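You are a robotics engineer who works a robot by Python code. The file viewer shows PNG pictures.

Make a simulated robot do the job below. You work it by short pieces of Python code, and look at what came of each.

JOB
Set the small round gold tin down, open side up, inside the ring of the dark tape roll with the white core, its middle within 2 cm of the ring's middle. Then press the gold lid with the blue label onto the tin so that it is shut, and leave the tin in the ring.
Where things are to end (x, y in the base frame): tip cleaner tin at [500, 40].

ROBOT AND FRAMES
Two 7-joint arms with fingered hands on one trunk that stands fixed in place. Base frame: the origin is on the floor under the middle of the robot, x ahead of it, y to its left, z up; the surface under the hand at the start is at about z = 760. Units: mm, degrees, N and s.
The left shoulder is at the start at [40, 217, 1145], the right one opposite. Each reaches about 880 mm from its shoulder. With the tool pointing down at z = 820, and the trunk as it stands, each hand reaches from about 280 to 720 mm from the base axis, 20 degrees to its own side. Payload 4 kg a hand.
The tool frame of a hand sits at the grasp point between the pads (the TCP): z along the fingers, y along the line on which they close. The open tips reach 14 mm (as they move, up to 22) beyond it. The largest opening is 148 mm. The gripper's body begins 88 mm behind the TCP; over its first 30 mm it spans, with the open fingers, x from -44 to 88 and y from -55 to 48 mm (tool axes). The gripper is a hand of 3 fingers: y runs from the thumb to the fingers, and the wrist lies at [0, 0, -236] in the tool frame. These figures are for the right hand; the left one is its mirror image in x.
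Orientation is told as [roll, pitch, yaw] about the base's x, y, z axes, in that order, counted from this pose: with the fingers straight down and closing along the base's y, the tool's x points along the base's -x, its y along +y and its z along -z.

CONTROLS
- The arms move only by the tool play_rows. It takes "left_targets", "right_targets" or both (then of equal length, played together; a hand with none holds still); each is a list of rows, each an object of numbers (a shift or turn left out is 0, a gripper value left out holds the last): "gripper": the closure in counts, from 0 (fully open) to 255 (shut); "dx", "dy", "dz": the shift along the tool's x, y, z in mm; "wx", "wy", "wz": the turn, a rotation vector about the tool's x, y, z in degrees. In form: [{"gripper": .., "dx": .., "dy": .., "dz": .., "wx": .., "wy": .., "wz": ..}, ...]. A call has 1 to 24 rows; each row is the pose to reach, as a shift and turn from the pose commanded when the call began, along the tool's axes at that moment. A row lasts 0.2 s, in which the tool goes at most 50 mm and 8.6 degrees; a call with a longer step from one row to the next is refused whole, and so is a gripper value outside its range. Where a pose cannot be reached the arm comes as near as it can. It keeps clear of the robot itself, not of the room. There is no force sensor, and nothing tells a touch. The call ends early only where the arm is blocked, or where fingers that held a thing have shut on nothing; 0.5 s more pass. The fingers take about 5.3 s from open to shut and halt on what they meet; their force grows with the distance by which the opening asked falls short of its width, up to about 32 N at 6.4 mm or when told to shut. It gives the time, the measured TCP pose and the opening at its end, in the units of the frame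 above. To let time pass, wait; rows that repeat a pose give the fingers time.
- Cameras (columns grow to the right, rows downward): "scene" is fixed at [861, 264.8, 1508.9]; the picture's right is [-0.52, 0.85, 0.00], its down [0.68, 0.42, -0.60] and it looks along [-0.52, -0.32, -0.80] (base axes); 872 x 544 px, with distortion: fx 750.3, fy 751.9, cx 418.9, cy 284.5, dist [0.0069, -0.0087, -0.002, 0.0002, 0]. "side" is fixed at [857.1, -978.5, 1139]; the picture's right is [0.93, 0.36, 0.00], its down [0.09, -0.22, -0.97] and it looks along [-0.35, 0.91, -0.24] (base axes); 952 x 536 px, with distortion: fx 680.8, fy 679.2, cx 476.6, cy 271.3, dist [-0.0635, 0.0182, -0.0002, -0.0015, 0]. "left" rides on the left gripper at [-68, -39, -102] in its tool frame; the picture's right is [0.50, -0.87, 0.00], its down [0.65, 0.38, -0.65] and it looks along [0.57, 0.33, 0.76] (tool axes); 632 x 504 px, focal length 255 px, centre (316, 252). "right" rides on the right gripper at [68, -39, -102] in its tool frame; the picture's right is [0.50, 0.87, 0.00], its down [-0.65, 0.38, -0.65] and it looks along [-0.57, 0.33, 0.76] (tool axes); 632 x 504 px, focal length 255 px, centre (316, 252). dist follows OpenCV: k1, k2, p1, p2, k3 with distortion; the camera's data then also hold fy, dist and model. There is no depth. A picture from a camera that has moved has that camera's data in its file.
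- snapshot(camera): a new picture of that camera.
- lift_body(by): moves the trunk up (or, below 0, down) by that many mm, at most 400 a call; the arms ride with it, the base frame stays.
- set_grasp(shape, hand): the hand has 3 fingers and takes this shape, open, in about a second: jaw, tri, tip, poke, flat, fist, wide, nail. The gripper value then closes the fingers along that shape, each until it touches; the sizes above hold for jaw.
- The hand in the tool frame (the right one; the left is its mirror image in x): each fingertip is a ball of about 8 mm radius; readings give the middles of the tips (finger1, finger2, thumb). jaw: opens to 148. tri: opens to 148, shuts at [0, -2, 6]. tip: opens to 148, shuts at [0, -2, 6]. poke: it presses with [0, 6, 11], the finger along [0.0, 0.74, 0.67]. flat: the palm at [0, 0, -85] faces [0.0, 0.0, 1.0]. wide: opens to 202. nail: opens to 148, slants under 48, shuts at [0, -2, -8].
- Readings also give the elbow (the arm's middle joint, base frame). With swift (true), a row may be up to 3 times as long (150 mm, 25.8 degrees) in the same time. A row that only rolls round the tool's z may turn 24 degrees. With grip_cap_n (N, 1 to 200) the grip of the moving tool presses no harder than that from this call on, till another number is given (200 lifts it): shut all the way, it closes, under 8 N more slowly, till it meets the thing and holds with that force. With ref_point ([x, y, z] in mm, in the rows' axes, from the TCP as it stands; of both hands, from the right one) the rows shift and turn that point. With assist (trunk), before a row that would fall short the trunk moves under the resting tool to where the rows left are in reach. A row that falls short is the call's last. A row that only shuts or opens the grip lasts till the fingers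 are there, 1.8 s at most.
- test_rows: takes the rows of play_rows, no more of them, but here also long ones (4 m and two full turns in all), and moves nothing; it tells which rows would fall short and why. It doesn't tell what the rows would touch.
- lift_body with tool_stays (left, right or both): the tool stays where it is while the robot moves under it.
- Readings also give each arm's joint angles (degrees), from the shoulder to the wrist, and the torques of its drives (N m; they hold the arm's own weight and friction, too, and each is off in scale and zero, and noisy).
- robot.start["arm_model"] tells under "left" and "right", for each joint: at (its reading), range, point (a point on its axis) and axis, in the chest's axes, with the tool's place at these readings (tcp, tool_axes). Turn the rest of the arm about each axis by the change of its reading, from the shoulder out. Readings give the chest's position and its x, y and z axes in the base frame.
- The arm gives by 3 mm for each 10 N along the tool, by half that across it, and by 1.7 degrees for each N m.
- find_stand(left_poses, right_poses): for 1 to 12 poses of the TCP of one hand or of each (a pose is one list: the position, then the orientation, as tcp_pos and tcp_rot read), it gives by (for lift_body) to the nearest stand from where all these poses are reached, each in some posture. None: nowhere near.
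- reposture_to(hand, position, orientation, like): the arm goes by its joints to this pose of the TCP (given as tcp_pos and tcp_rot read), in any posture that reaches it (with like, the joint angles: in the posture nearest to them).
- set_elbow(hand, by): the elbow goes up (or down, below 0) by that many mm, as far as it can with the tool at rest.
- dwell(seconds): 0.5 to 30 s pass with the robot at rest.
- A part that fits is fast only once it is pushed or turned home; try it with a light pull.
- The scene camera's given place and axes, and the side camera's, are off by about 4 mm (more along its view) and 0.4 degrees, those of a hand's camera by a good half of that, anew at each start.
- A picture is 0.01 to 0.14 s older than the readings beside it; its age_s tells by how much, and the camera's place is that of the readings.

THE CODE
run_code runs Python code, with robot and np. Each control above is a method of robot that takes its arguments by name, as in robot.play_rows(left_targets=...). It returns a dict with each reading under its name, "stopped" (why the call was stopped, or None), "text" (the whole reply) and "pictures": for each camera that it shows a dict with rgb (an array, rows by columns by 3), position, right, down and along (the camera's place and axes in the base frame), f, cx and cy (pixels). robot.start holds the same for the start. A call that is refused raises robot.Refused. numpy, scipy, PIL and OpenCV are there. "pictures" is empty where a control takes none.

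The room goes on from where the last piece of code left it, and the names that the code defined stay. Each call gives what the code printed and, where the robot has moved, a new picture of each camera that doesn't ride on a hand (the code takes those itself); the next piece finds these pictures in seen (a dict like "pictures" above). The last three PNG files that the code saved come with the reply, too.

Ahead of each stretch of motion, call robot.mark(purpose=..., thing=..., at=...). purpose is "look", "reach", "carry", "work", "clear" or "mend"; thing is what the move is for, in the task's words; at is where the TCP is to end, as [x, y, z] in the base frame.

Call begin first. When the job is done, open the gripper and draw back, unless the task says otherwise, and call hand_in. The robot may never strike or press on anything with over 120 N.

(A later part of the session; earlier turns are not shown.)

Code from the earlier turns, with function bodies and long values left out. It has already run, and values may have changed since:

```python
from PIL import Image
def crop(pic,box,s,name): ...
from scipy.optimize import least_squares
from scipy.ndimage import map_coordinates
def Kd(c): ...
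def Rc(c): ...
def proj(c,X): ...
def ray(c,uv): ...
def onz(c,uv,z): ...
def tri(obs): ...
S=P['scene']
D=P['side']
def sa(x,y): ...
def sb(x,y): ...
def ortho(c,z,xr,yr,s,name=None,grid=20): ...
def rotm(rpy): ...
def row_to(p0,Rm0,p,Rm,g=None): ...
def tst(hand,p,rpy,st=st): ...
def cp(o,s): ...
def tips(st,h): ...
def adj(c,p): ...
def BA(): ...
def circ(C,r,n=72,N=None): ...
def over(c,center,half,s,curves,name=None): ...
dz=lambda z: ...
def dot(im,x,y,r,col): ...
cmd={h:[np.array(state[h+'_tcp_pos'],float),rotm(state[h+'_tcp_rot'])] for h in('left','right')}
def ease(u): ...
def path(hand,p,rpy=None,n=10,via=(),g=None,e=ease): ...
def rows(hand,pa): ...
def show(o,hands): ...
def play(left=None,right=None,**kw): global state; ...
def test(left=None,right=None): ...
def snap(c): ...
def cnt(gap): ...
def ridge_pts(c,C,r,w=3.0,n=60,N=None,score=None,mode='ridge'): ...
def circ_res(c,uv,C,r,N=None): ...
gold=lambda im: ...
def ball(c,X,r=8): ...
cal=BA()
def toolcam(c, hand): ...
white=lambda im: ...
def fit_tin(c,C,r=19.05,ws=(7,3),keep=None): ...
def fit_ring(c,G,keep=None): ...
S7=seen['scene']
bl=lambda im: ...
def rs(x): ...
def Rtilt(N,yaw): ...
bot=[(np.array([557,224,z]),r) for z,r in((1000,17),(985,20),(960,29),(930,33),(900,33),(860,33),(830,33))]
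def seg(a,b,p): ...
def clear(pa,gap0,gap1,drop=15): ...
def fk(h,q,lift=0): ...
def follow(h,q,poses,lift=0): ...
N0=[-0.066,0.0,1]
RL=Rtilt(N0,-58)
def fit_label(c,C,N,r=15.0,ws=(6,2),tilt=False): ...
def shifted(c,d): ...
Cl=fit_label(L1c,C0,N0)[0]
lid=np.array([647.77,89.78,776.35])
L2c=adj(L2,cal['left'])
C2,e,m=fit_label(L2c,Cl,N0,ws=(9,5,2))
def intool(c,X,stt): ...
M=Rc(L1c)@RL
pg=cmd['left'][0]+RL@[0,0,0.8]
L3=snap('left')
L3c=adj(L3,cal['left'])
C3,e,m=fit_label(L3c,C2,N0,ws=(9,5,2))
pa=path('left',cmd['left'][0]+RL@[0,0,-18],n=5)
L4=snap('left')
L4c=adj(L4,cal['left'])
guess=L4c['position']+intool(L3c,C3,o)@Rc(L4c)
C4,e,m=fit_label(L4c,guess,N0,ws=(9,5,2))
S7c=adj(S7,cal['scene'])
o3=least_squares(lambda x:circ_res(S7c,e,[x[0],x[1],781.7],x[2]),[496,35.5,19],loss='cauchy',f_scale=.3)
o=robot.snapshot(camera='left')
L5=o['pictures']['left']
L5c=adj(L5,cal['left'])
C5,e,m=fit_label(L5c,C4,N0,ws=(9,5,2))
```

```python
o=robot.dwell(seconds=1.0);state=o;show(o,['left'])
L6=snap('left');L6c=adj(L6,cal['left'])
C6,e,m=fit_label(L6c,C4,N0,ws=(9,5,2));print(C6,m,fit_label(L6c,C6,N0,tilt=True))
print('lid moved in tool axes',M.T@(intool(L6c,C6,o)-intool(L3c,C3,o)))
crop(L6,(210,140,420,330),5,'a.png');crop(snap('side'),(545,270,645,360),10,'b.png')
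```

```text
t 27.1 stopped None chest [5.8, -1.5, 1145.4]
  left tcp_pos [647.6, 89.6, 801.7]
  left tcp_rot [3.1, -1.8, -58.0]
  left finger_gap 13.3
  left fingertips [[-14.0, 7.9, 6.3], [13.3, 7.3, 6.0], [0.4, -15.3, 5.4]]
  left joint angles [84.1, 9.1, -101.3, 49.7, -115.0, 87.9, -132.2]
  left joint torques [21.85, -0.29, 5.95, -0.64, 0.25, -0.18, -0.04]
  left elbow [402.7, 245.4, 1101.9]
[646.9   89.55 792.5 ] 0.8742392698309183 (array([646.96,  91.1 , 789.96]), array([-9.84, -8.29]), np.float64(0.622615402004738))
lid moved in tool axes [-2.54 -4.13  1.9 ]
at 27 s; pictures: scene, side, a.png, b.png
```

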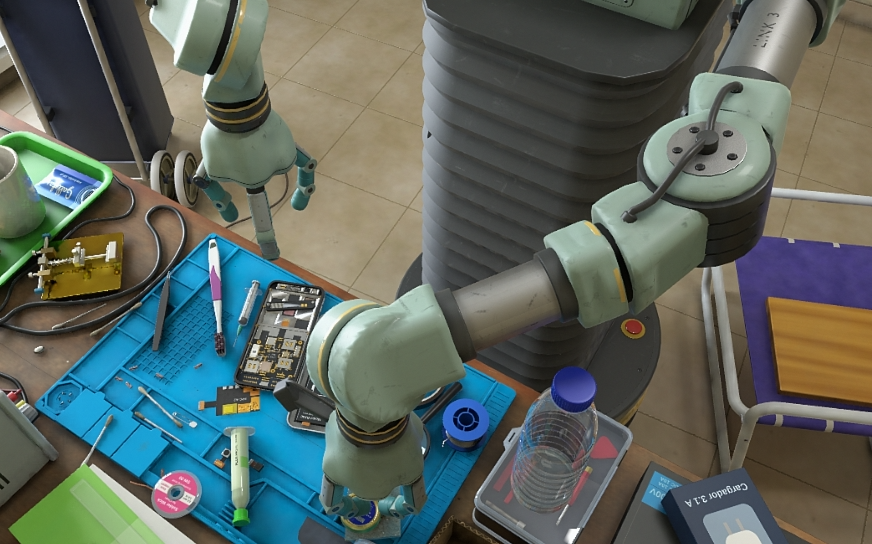

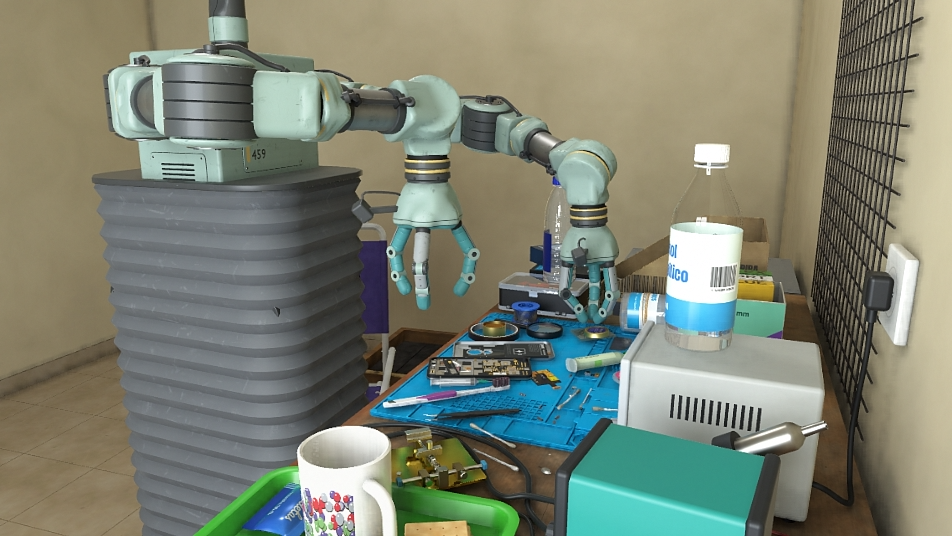

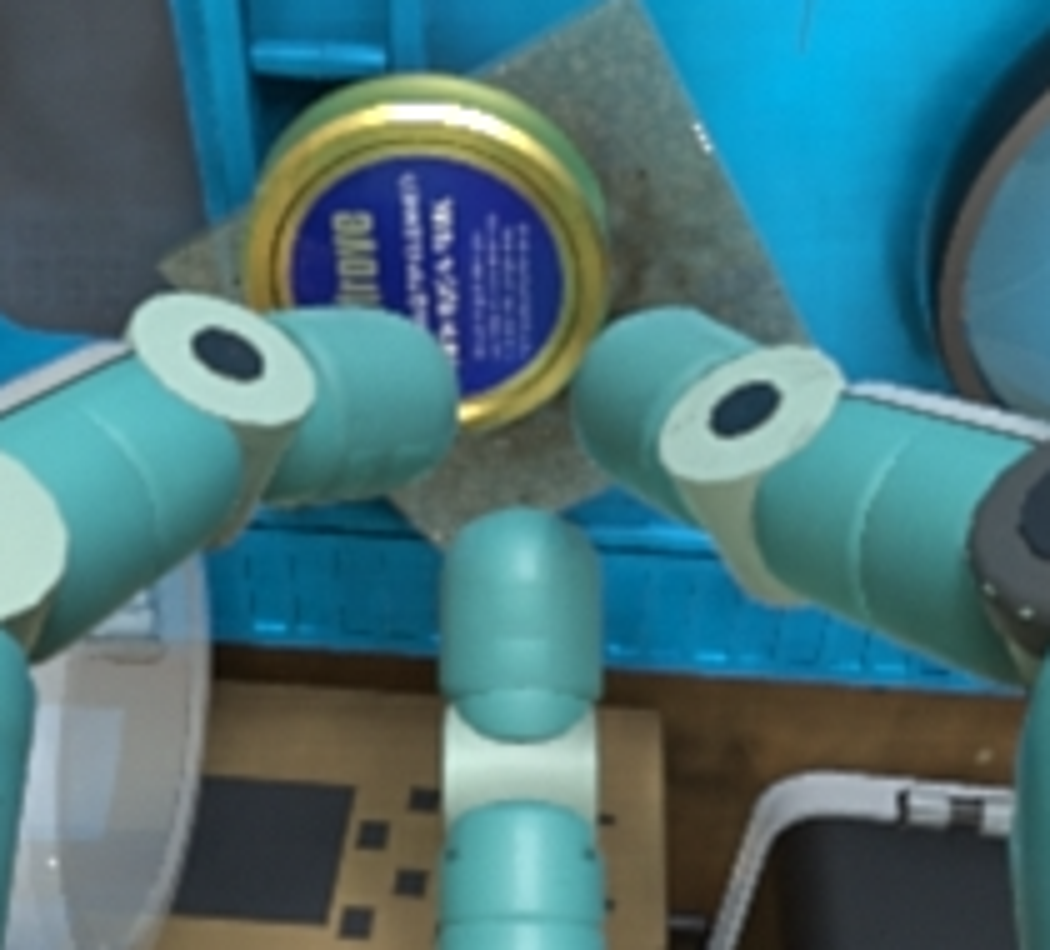

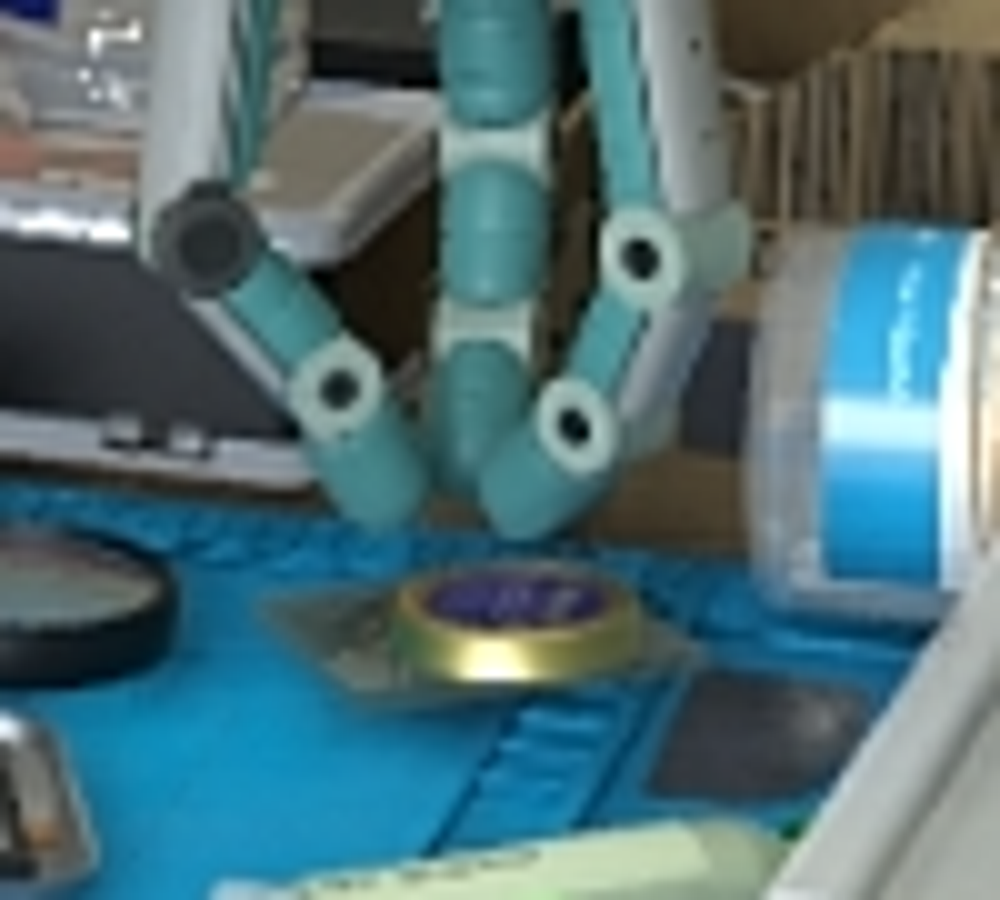

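```python
S9=adj(snap('scene'),cal['scene']);D9=adj(snap('side'),cal['side']);L7=snap('left');L7c=adj(L7,cal['left'])
g0=onz(L7c,[cp((210,140),5)(428,280)],777)[0]
def fit_label2(c,C,N,r=15.0,ws=(6,3,2),tilt=False,n=120):
    C=np.array(C,float);N=list(N);im=np.asarray(c['rgb'],float)
    for w in ws:
        e=ridge_pts(c,C,r,w,n=n,N=N,score=bl,mode='rise')
        ctr=proj(c,C)[0];d=(e-ctr);d/=np.linalg.norm(d,axis=1)[:,None]
        smp=lambda p:np.stack([map_coordinates(im[...,k],[p[:,1],p[:,0]],order=1) for k in range(3)],1)
        a,b=smp(e-1.5*d),smp(e+1.5*d)
        ok=(a[:,2]>a[:,1]+25)&(b[:,0]>b[:,2]+10)&(b[:,0]>b[:,1]-3)
        e=e[ok]
        o=least_squares(lambda x:circ_res(c,e,x,r,N=N),C,loss='cauchy',f_scale=.3);C=o.x
    if tilt:
        o=least_squares(lambda x:circ_res(c,e,x[:3],r,N=[x[3],x[4],1]),np.r_[C,N[:2]],loss='cauchy',f_scale=.3);return o.x[:3],np.degrees(o.x[3:]),np.median(abs(o.fun))
    return C,len(e),np.median(abs(o.fun))
print(fit_label2(L7c,g0,N0),fit_label2(L7c,g0,N0,tilt=True))
C7=fit_label2(L7c,g0,N0)[0]
print('c4',onz(L7c,[cp((210,140),5)(158,266)],772.3),'c3',onz(L7c,[cp((210,140),5)(455,563)],769.9))
lid2=C7+(lid-Cl)
n=-RL[:,2];cur=[circ(lid2,15,N=n),circ(lid2,20.3,N=n),circ(lid2-7*n,20.3,N=n)];print(lid2)
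Image.fromarray(np.hstack([over(c,lid2,30,10,cur) for c in(S9,D9)])).save('a.png')
```

```text
(array([659.52,  83.03, 778.54]), 50, np.float64(0.007898640861210003)) (array([659.43,  82.81, 778.9 ]), array([-3.67,  0.72]), np.float64(0.04089848209203665))
c4 [[691.54  85.98 772.3 ]] c3 [[657.46 130.38 769.9 ]]
[659.24  78.76 778.84]
at 27 s; pictures: a.png
```

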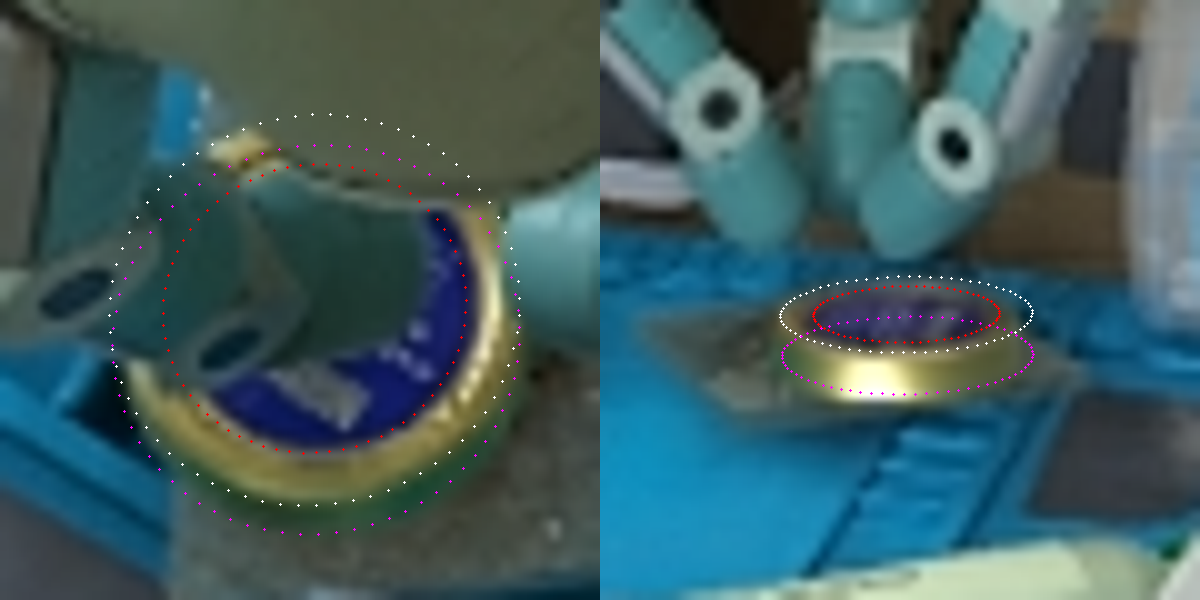

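```python
lid2=np.array([659.0,78.8,777.1])
# commanded minus true, as found at the first grasp (the hand was centred on the lid there)
bias=np.array([648.85,90.77,782.18])-lid; bias=bias-RL[:,2]*(bias@RL[:,2]); print(bias)
robot.mark(purpose='mend',thing='gold lid with the blue label',at=[659,79,772])
pa=path('left',lid2+bias+RL@[0,0,-80],n=5)
o=play(left=pa)
o=robot.set_grasp(shape='nail',hand='left');state=o;print(o['text'])
L8=snap('left');Image.fromarray(L8['rgb']).resize((1264,1008),Image.BICUBIC).save('a.png')
```

```text
[1.46 0.99 0.1 ]
t 27.8 stopped stopped in row 1 (left hand): the held thing left the tool; the commanded pose is now the measured one chest [5.8, -1.5, 1145.4]
  left tcp_pos [648.9, 88.8, 802.7]
  left tcp_rot [3.1, -1.8, -58.0]
  left finger_gap 0.1
  left fingertips [[-6.6, 3.9, 7.1], [5.7, 3.4, 8.7], [0.4, -7.5, 6.6]]
  left joint angles [84.2, 9.0, -101.3, 49.6, -114.9, 88.1, -132.4]
  left joint torques [22.16, 0.16, 5.79, -0.43, 0.34, -0.08, -0.06]
  left elbow [404.3, 245.3, 1102.1]
time: 27.8
left_tcp_pos: [648.9, 88.8, 802.7]
left_tcp_rot: [3.1, -1.8, -58.0]
left_finger_gap: 0.1
left_shape: jaw
left_fingertips: [[-6.6, 3.9, 7.1], [5.7, 3.4, 8.7], [0.4, -7.5, 6.6]]
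left_joint angles: [84.2, 9.0, -101.3, 49.6, -114.9, 88.1, -132.4]
left_joint torques: [22.16, 0.16, 5.79, -0.43, 0.34, -0.08, -0.06]
left_elbow: [404.3, 245.3, 1102.1]
right_tcp_pos: [474.5, -165.0, 891.3]
right_tcp_rot: [0.2, 0.0, 14.6]
right_finger_gap: 70.2
right_shape: jaw
right_fingertips: [[38.2, 21.5, 6.2], [-36.3, 22.3, 5.8], [0.0, -43.7, 6.3]]
right_joint angles: [90.2, 37.7, -93.1, 108.0, -124.2, 105.2, 112.5]
right_joint torques: [19.7, -0.18, 9.82, -0.28, -0.06, 0.06, 0.03]
right_elbow: [346.4, -414.1, 1144.1]
left joints allow a turn about the tool's z of: [40.0, -320.0]
trunk travel left (down, up): [-316.0, 189.0]
chest position: [5.8, -1.5, 1145.4]
chest axes: [[1.0, 0.0, -0.0053], [0.0, 1.0, 0.0007], [0.0053, -0.0007, 1.0]]
stopped in row 1 (left hand): the held thing left the tool; the commanded pose is now the measured one
time: 28.8
left_tcp_pos: [648.1, 85.9, 802.9]
left_tcp_rot: [2.8, -2.0, -58.2]
left_finger_gap: 139.4
left_shape: nail
left_fingertips: [[-67.6, 38.8, 7.7], [61.2, 34.7, 10.6], [-0.8, -77.6, 8.4]]
left_joint angles: [84.1, 8.8, -101.2, 49.6, -114.8, 88.0, -132.4]
left_joint torques: [22.61, 3.3, 5.21, -1.99, -0.6, 0.06, -0.02]
left_elbow: [402.8, 242.4, 1102.4]
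right_tcp_pos: [475.3, -165.6, 891.4]
right_tcp_rot: [0.2, 0.0, 14.6]
right_finger_gap: 70.2
right_shape: jaw
right_fingertips: [[38.2, 21.5, 6.2], [-36.3, 22.3, 5.8], [0.0, -43.7, 6.3]]
right_joint angles: [90.2, 37.7, -93.1, 108.0, -124.2, 105.2, 112.5]
right_joint torques: [19.91, 0.01, 9.85, -0.09, -0.06, 0.09, 0.06]
right_elbow: [346.4, -414.1, 1144.1]
trunk travel left (down, up): [-316.0, 189.0]
chest position: [7.5, -0.9, 1144.7]
chest axes: [[1.0, -0.0005, -0.0056], [0.0005, 1.0, 0.0014], [0.0056, -0.0014, 1.0]]
at 29 s; pictures: scene, side, a.png
```

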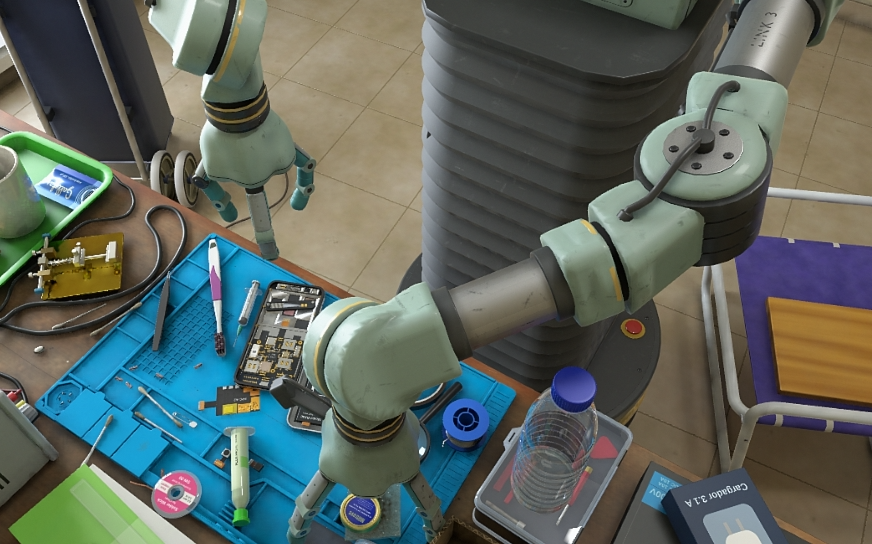

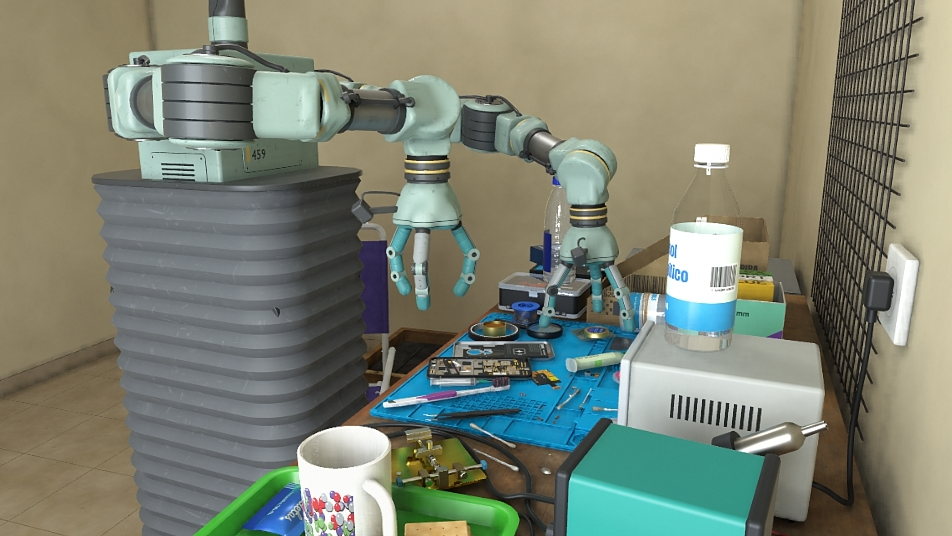

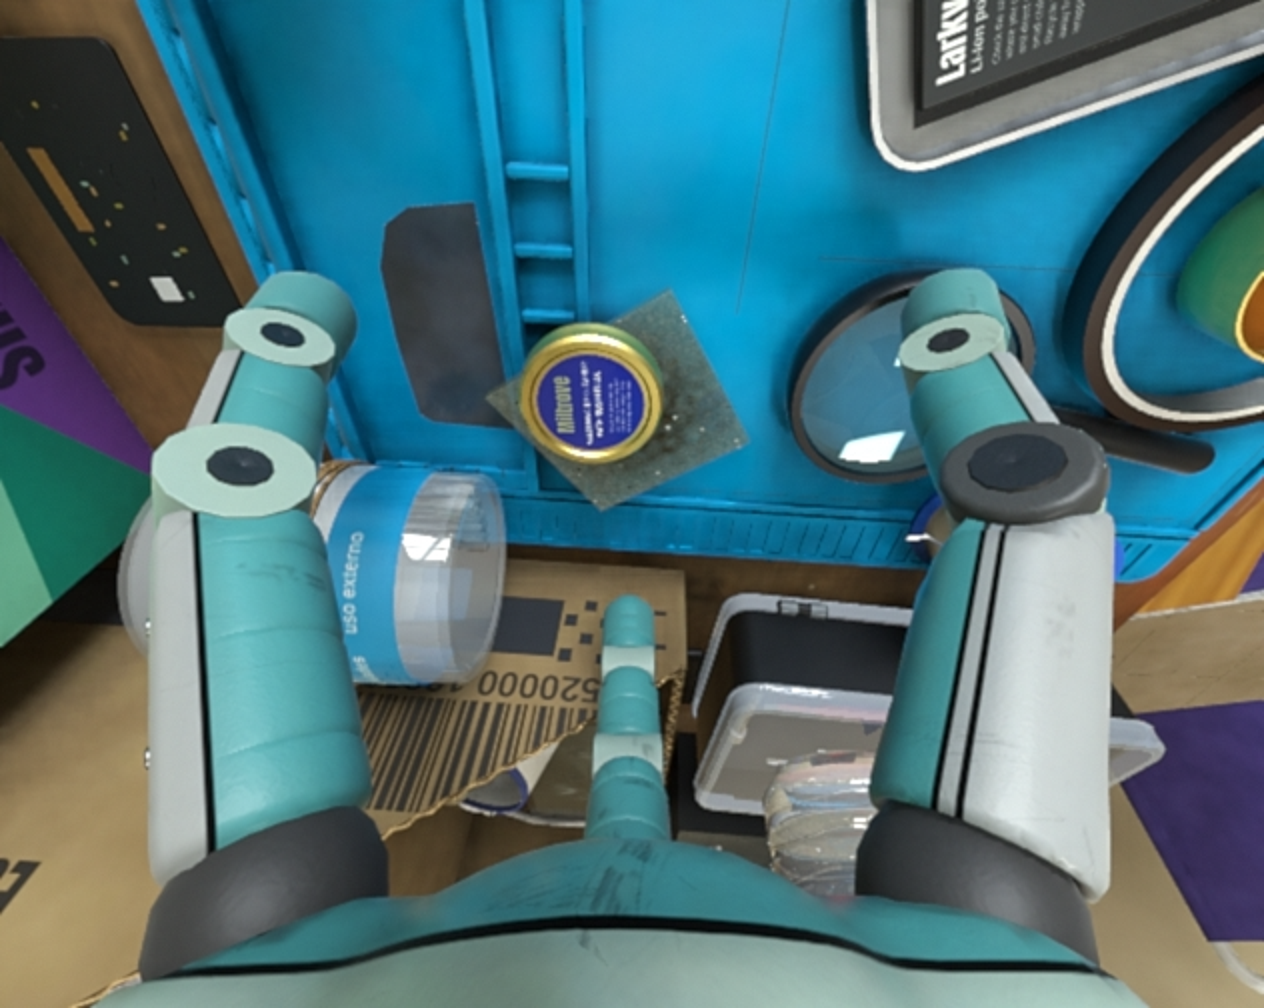

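```python
_play=play
def play(left=None,right=None,**kw):
    o=_play(left=left,right=right,**kw)
    if o['stopped']:
        for h,pa in(('left',left),('right',right)):
            if pa: cmd[h]=[np.array(o[h+'_tcp_pos'],float),rotm(o[h+'_tcp_rot'])]
        raise RuntimeError('stopped: '+str(o['stopped']))
    return o
cmd['left']=[np.array([648.6,89.5,801.8]),RL]
tgt=lid2+bias+RL@[0,0,-22];print(tgt)
pa=path('left',tgt,n=8,g=cnt(49),e=lambda u:1-(1-u)**2)
pa+=[pa[-1]]
robot.mark(purpose='mend',thing='gold lid with the blue label',at=[659,79,772])
o=play(left=pa)
L9=snap('left');stL9=o;crop(L9,(180,120,450,350),4,'a.png');D10=snap('side');crop(D10,(545,270,645,360),10,'b.png')
```

```text
[659.01  79.79 799.15]
t 31.3 stopped None chest [7.0, -0.4, 1145.4]
  left tcp_pos [658.5, 79.5, 800.1]
  left tcp_rot [3.1, -1.9, -58.1]
  left finger_gap 49.4
  left fingertips [[-28.0, 16.2, -7.6], [28.3, 16.1, -8.5], [0.3, -33.2, -7.5]]
  left joint angles [83.5, 5.0, -101.3, 41.8, -113.8, 88.3, -136.4]
  left joint torques [22.21, 0.52, 5.36, -0.64, 0.24, -0.16, -0.03]
  left elbow [401.2, 220.8, 1098.1]
at 31 s; pictures: scene, side, a.png, b.png
```

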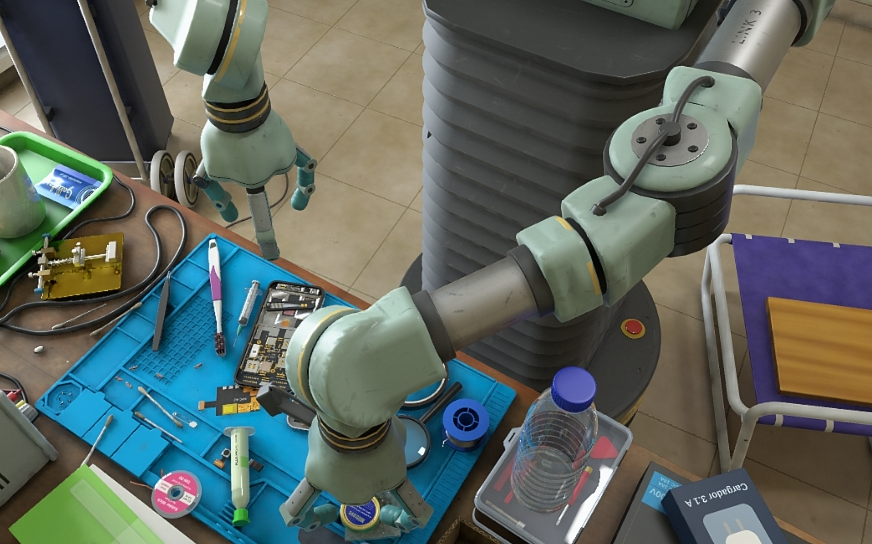

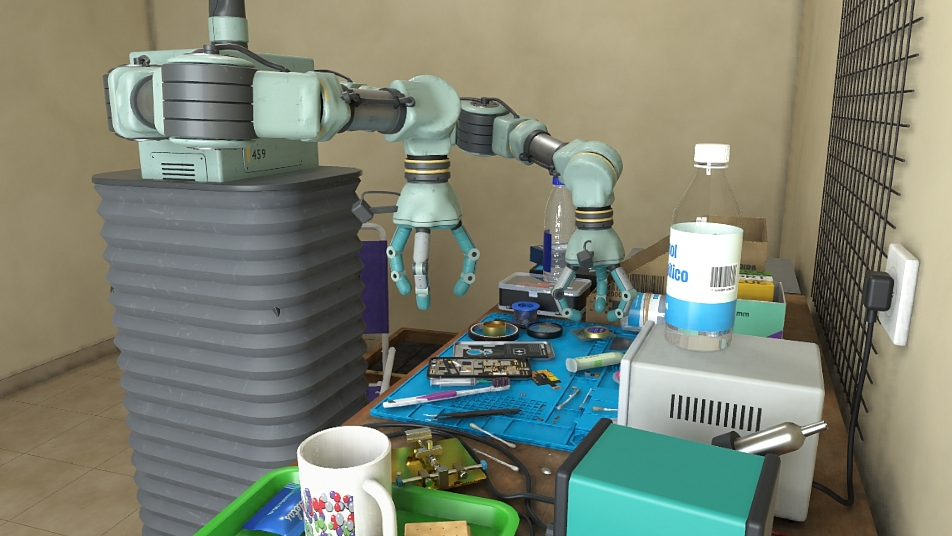

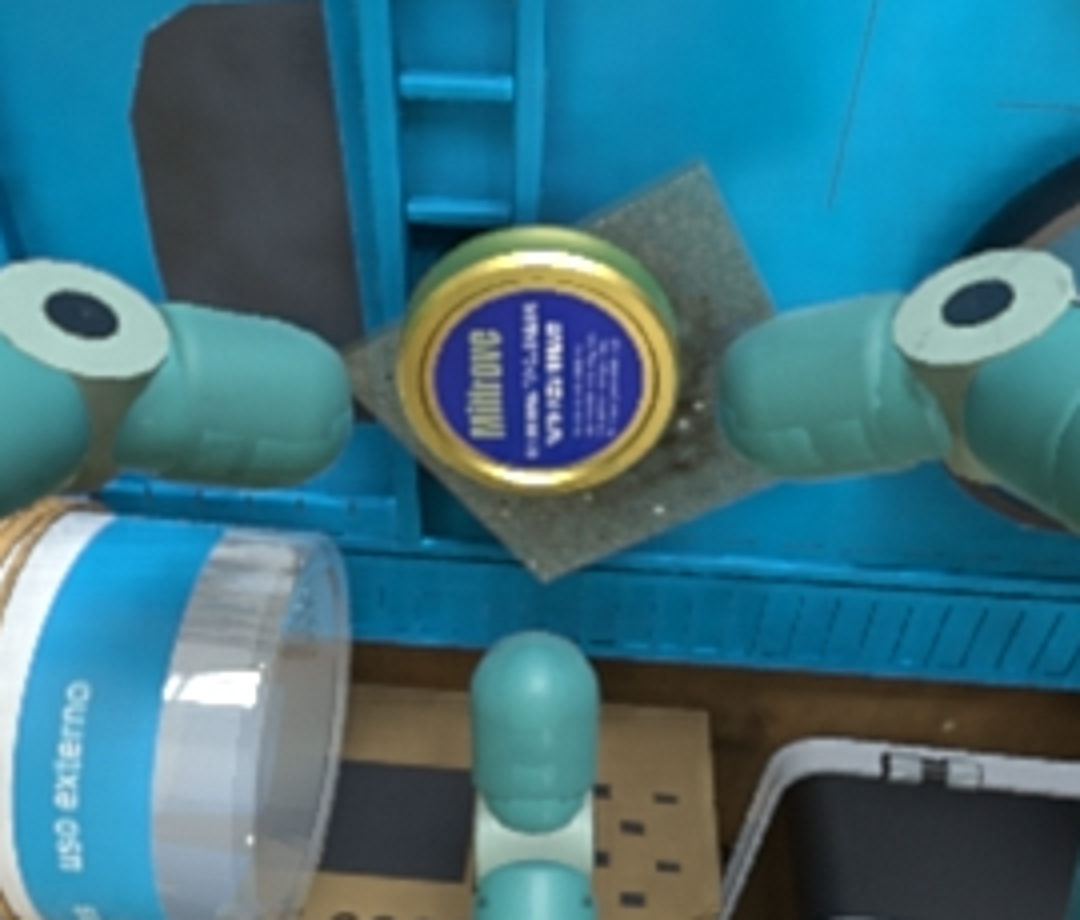

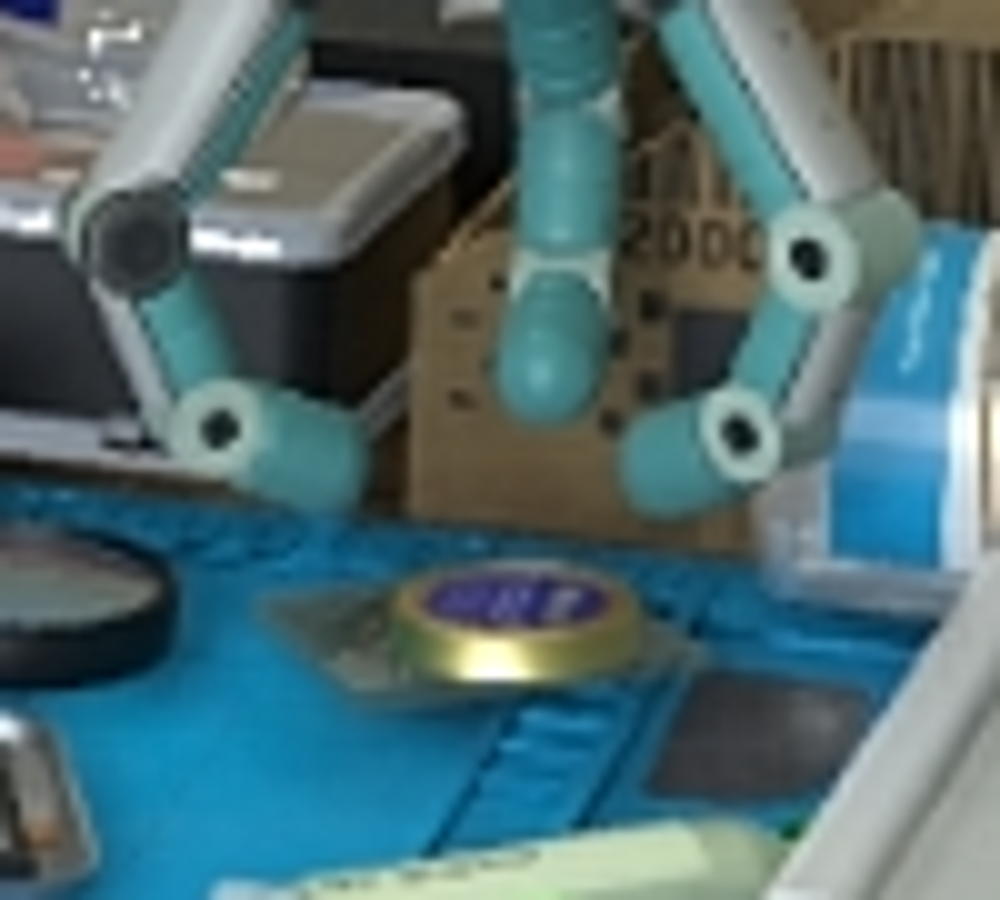

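```python
ref=intool(L2c,C2,None)-M@np.array([-0.65,0.44,6.3])   # TCP in the left camera's frame
def T_of(c,X): return M.T@(intool(c,X,None)-ref)
def W_of(c,t): return c['position']+(ref+M@np.array(t,float))@Rc(c)
L9c=adj(L9,cal['left'])
g0=onz(L9c,[cp((180,120),4)(539,375)],777.5)[0]
C9,n_,m=fit_label2(L9c,g0,N0);print(C9,n_,m,fit_label2(L9c,g0,N0,tilt=True));t9=T_of(L9c,C9);print('lid in tool',t9)
S10=seen['scene']
Image.fromarray(np.hstack([S['rgb'][494:544,410:510],S10['rgb'][494:544,410:510]])).resize((1400,350),Image.BICUBIC).save('a.png')
Image.fromarray(np.hstack([D['rgb'][200:350,560:820],D10['rgb'][200:350,560:820]])).resize((1560,450),Image.BICUBIC).save('b.png')
off=fk('left',state['left_joint angles'])[0]-state['left_tcp_pos']
q=follow('left',state['left_joint angles'],[(lid2+n*z+off,RL,0) for z in(10,0,-10)])[-1]
t,Rt,Ps,As=fk('left',q);Ps=Ps-off;w=Ps[5];print(Ps[3],min(seg(w+As[4]*280,w,b_)-r_ for b_,r_ in bot))
```

```text
[658.25  82.71 777.2 ] 119 0.09479054909046014 (array([658.26,  82.76, 777.13]), array([-3.8 , -0.14]), np.float64(0.08657331167972154))
lid in tool [ 0.01 -0.47 21.89]
[ 403.8   203.12 1072.06] 66.48852223032063
at 31 s; pictures: a.png, b.png
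```

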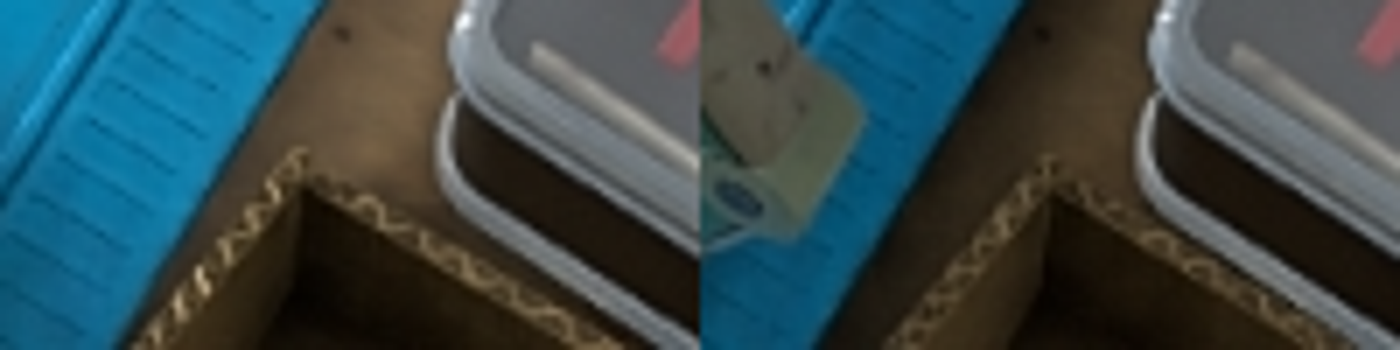

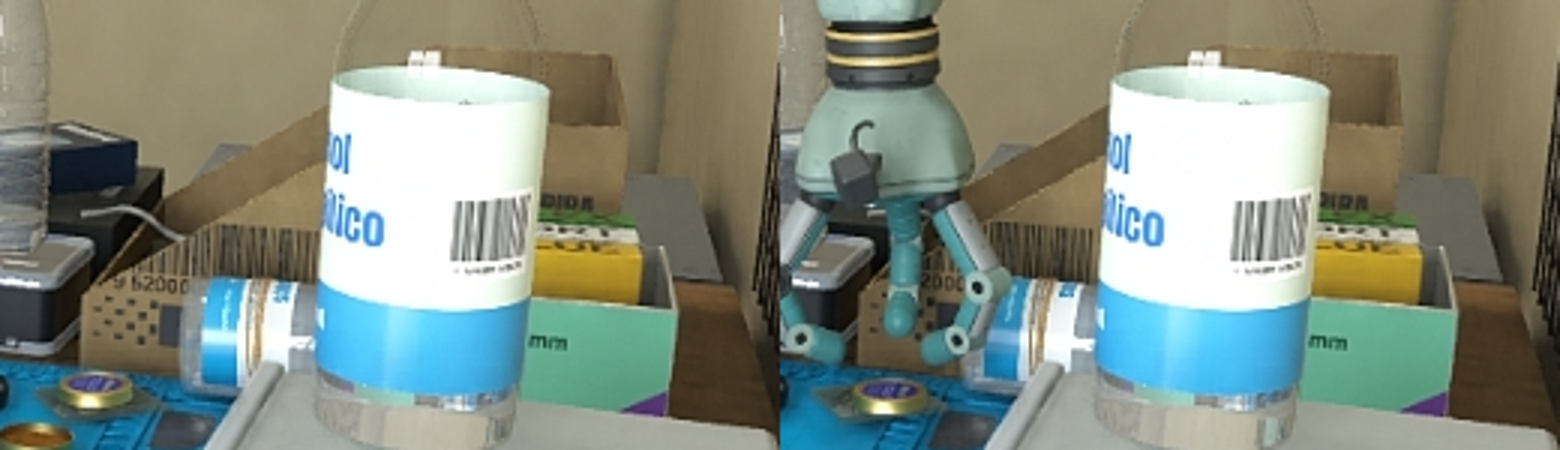

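```python
pg=cmd['left'][0]+RL@[0,-0.4,30.3]
pa=path('left',pg,n=5)
robot.mark(purpose='reach',thing='gold lid with the blue label',at=[float(v) for v in pg.round(1)])
o=play(left=pa)
def look(tguess,tilt=True,name=None):
    c=adj(snap('left'),cal['left']);N=list(-cmd['left'][1][:,2]/-cmd['left'][1][2,2])
    C,n_,m=fit_label2(c,W_of(c,tguess),N,ws=(9,5,3,2))
    t=T_of(c,C);print('lid world',C,'tool',t,'n',n_,'res',round(m,2))
    if tilt:
        C2_,tl,m2=fit_label2(c,C,N,tilt=True);print('   with tilt: tool',T_of(c,C2_),'tilt',tl,round(m2,2))
    if name: crop(c,(180,130,450,360),4,name)
    return c,C,t
LA,CA,tA=look([0,0,-8],name='a.png')
if abs(tA[2]+8)<2 and np.hypot(*tA[:2])<2.5:
    o=play(left=[(pg,RL,255)],grip_cap_n=5)
    LB,CB,tB=look(tA,name='b.png');crop(snap('side'),(545,280,645,370),10,'c.png')
```

```text
t 32.9 stopped None chest [6.6, -0.5, 1145.4]
  left tcp_pos [661.3, 78.7, 769.4]
  left tcp_rot [3.2, -1.9, -58.0]
  left finger_gap 48.9
  left fingertips [[-28.0, 16.2, -7.6], [28.3, 16.1, -8.5], [0.4, -32.9, -7.9]]
  left joint angles [80.2, 2.4, -101.2, 35.4, -113.4, 85.6, -138.7]
  left joint torques [20.77, -0.74, 4.41, -0.94, 0.28, -0.25, -0.06]
  left elbow [400.3, 199.9, 1075.6]
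lid world [657.54  81.54 777.86] tool [ 1.05  0.21 -8.43] n 120 res 0.1
   with tilt: tool [ 1.16  0.28 -8.27] tilt [-3.58 -0.29] 0.07
t 34.7 stopped None chest [7.0, -0.5, 1145.4]
  left tcp_pos [659.8, 77.0, 769.3]
  left tcp_rot [2.9, -1.9, -57.9]
  left finger_gap 37.2
  left fingertips [[-21.8, 12.9, -9.0], [23.4, 12.6, -8.3], [0.1, -26.6, -8.2]]
  left joint angles [80.2, 2.7, -101.2, 36.1, -113.4, 85.5, -138.3]
  left joint torques [22.45, 0.23, 4.63, -0.55, 0.16, -0.21, 0.0]
  left elbow [400.3, 204.0, 1078.1]
lid world [656.97  80.27 777.88] tool [-0.07 -0.46 -9.  ] n 120 res 0.1
   with tilt: tool [ 0.02 -0.4  -8.87] tilt [-3.45 -0.24] 0.06
at 35 s; pictures: scene, side, a.png, b.png, c.png
```

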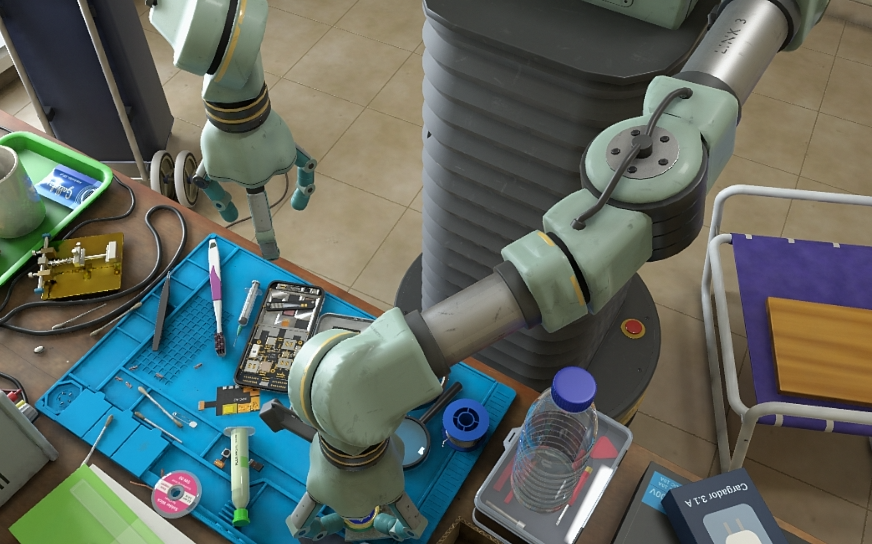

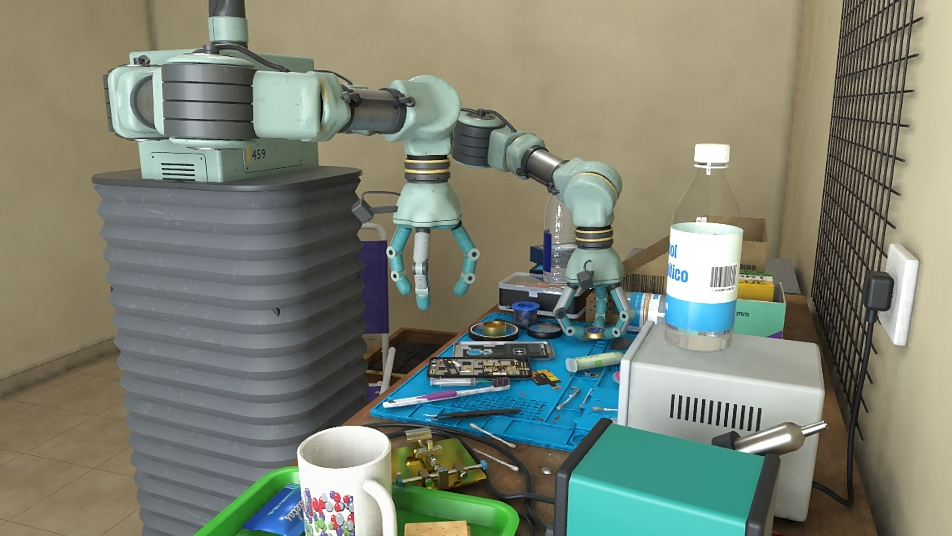

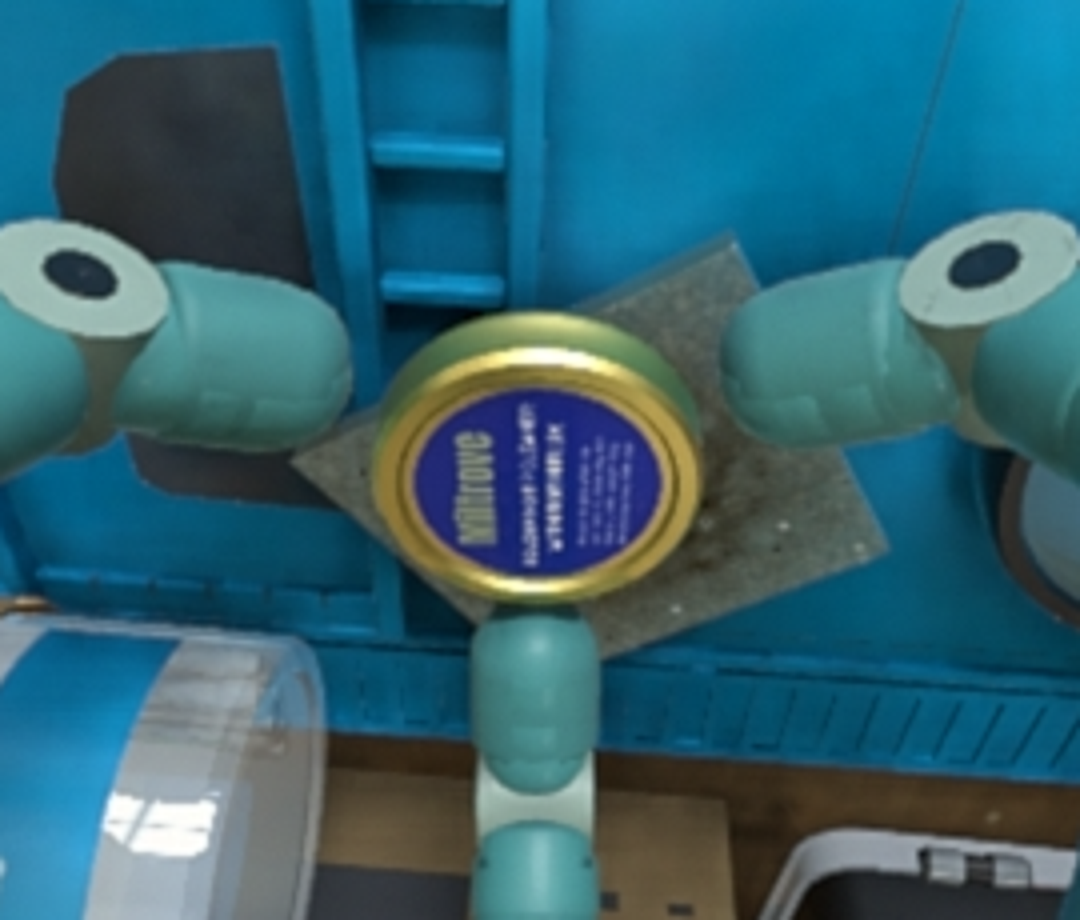

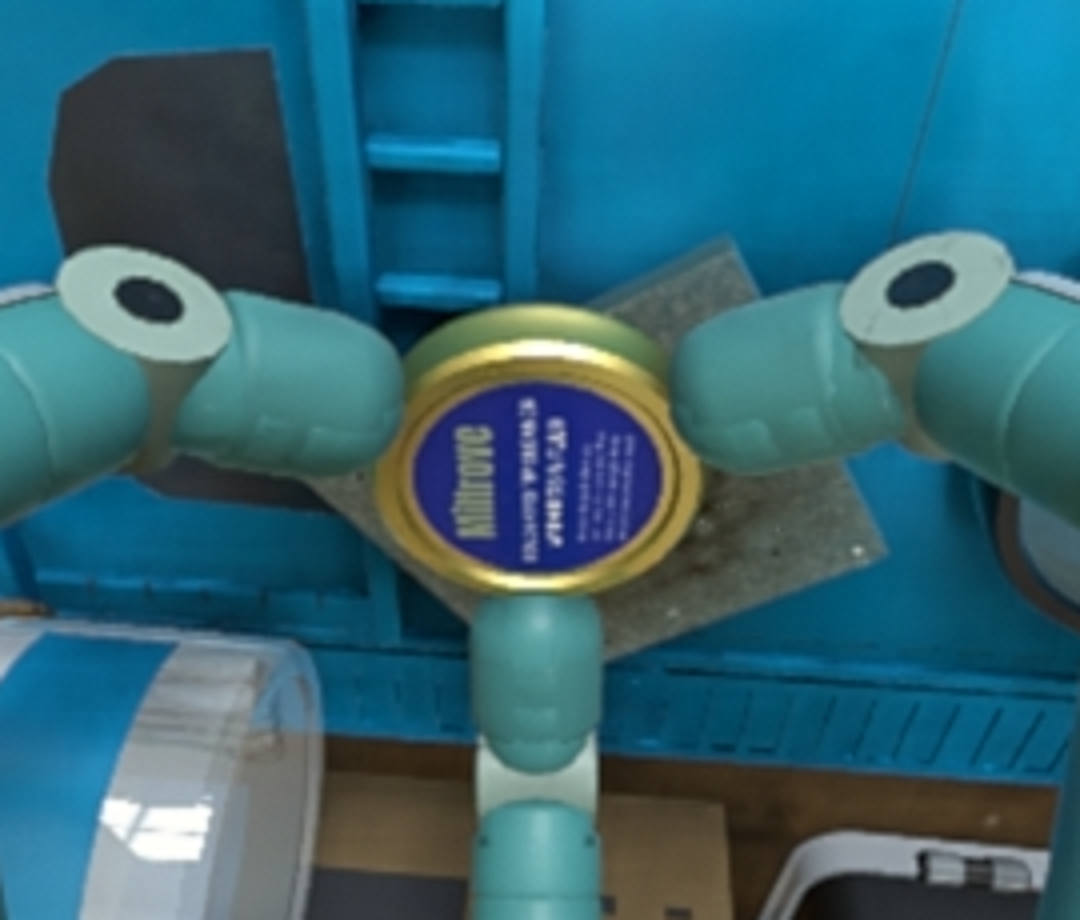

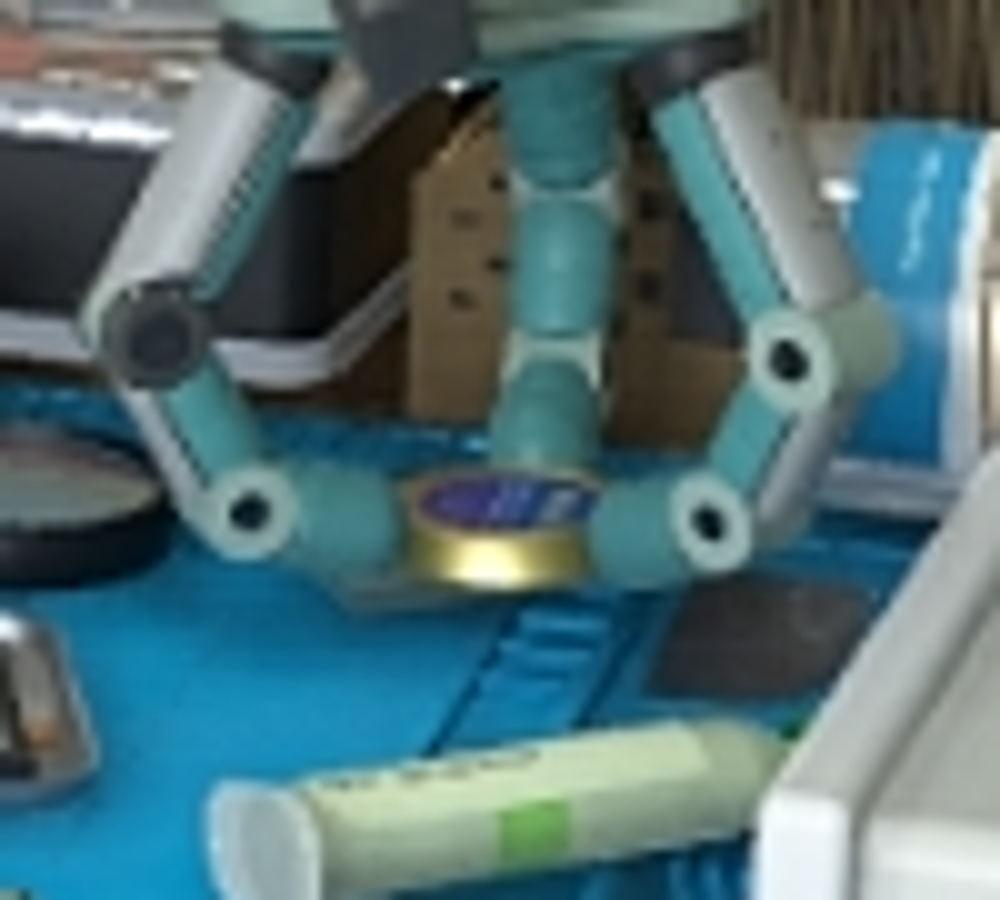

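```python
robot.mark(purpose='carry',thing='gold lid with the blue label',at=[497,36,776])
p0=cmd['left'][0]
o=play(left=[(p0+RL@[0,0,-z],RL,None) for z in(3,9,14)])
LC,CC,tC=look(tB,name='a.png');crop(snap('side'),(545,280,645,370),10,'b.png')
```

```text
t 35.7 stopped None chest [6.9, -0.3, 1145.4]
  left tcp_pos [657.4, 80.9, 783.1]
  left tcp_rot [3.1, -1.9, -58.0]
  left finger_gap 37.2
  left fingertips [[-21.8, 12.9, -9.0], [23.4, 12.6, -8.3], [0.1, -26.6, -8.2]]
  left joint angles [81.8, 4.5, -101.5, 40.3, -113.7, 86.5, -136.4]
  left joint torques [22.44, 0.36, 5.2, -0.44, 0.31, -0.08, -0.06]
  left elbow [403.4, 216.2, 1088.2]
lid world [655.88  83.59 790.72] tool [ 0.11 -0.4  -8.73] n 120 res 0.1
   with tilt: tool [ 0.13 -0.4  -8.7 ] tilt [-3.86 -0.03] 0.09
at 36 s; pictures: scene, side, a.png, b.png
```

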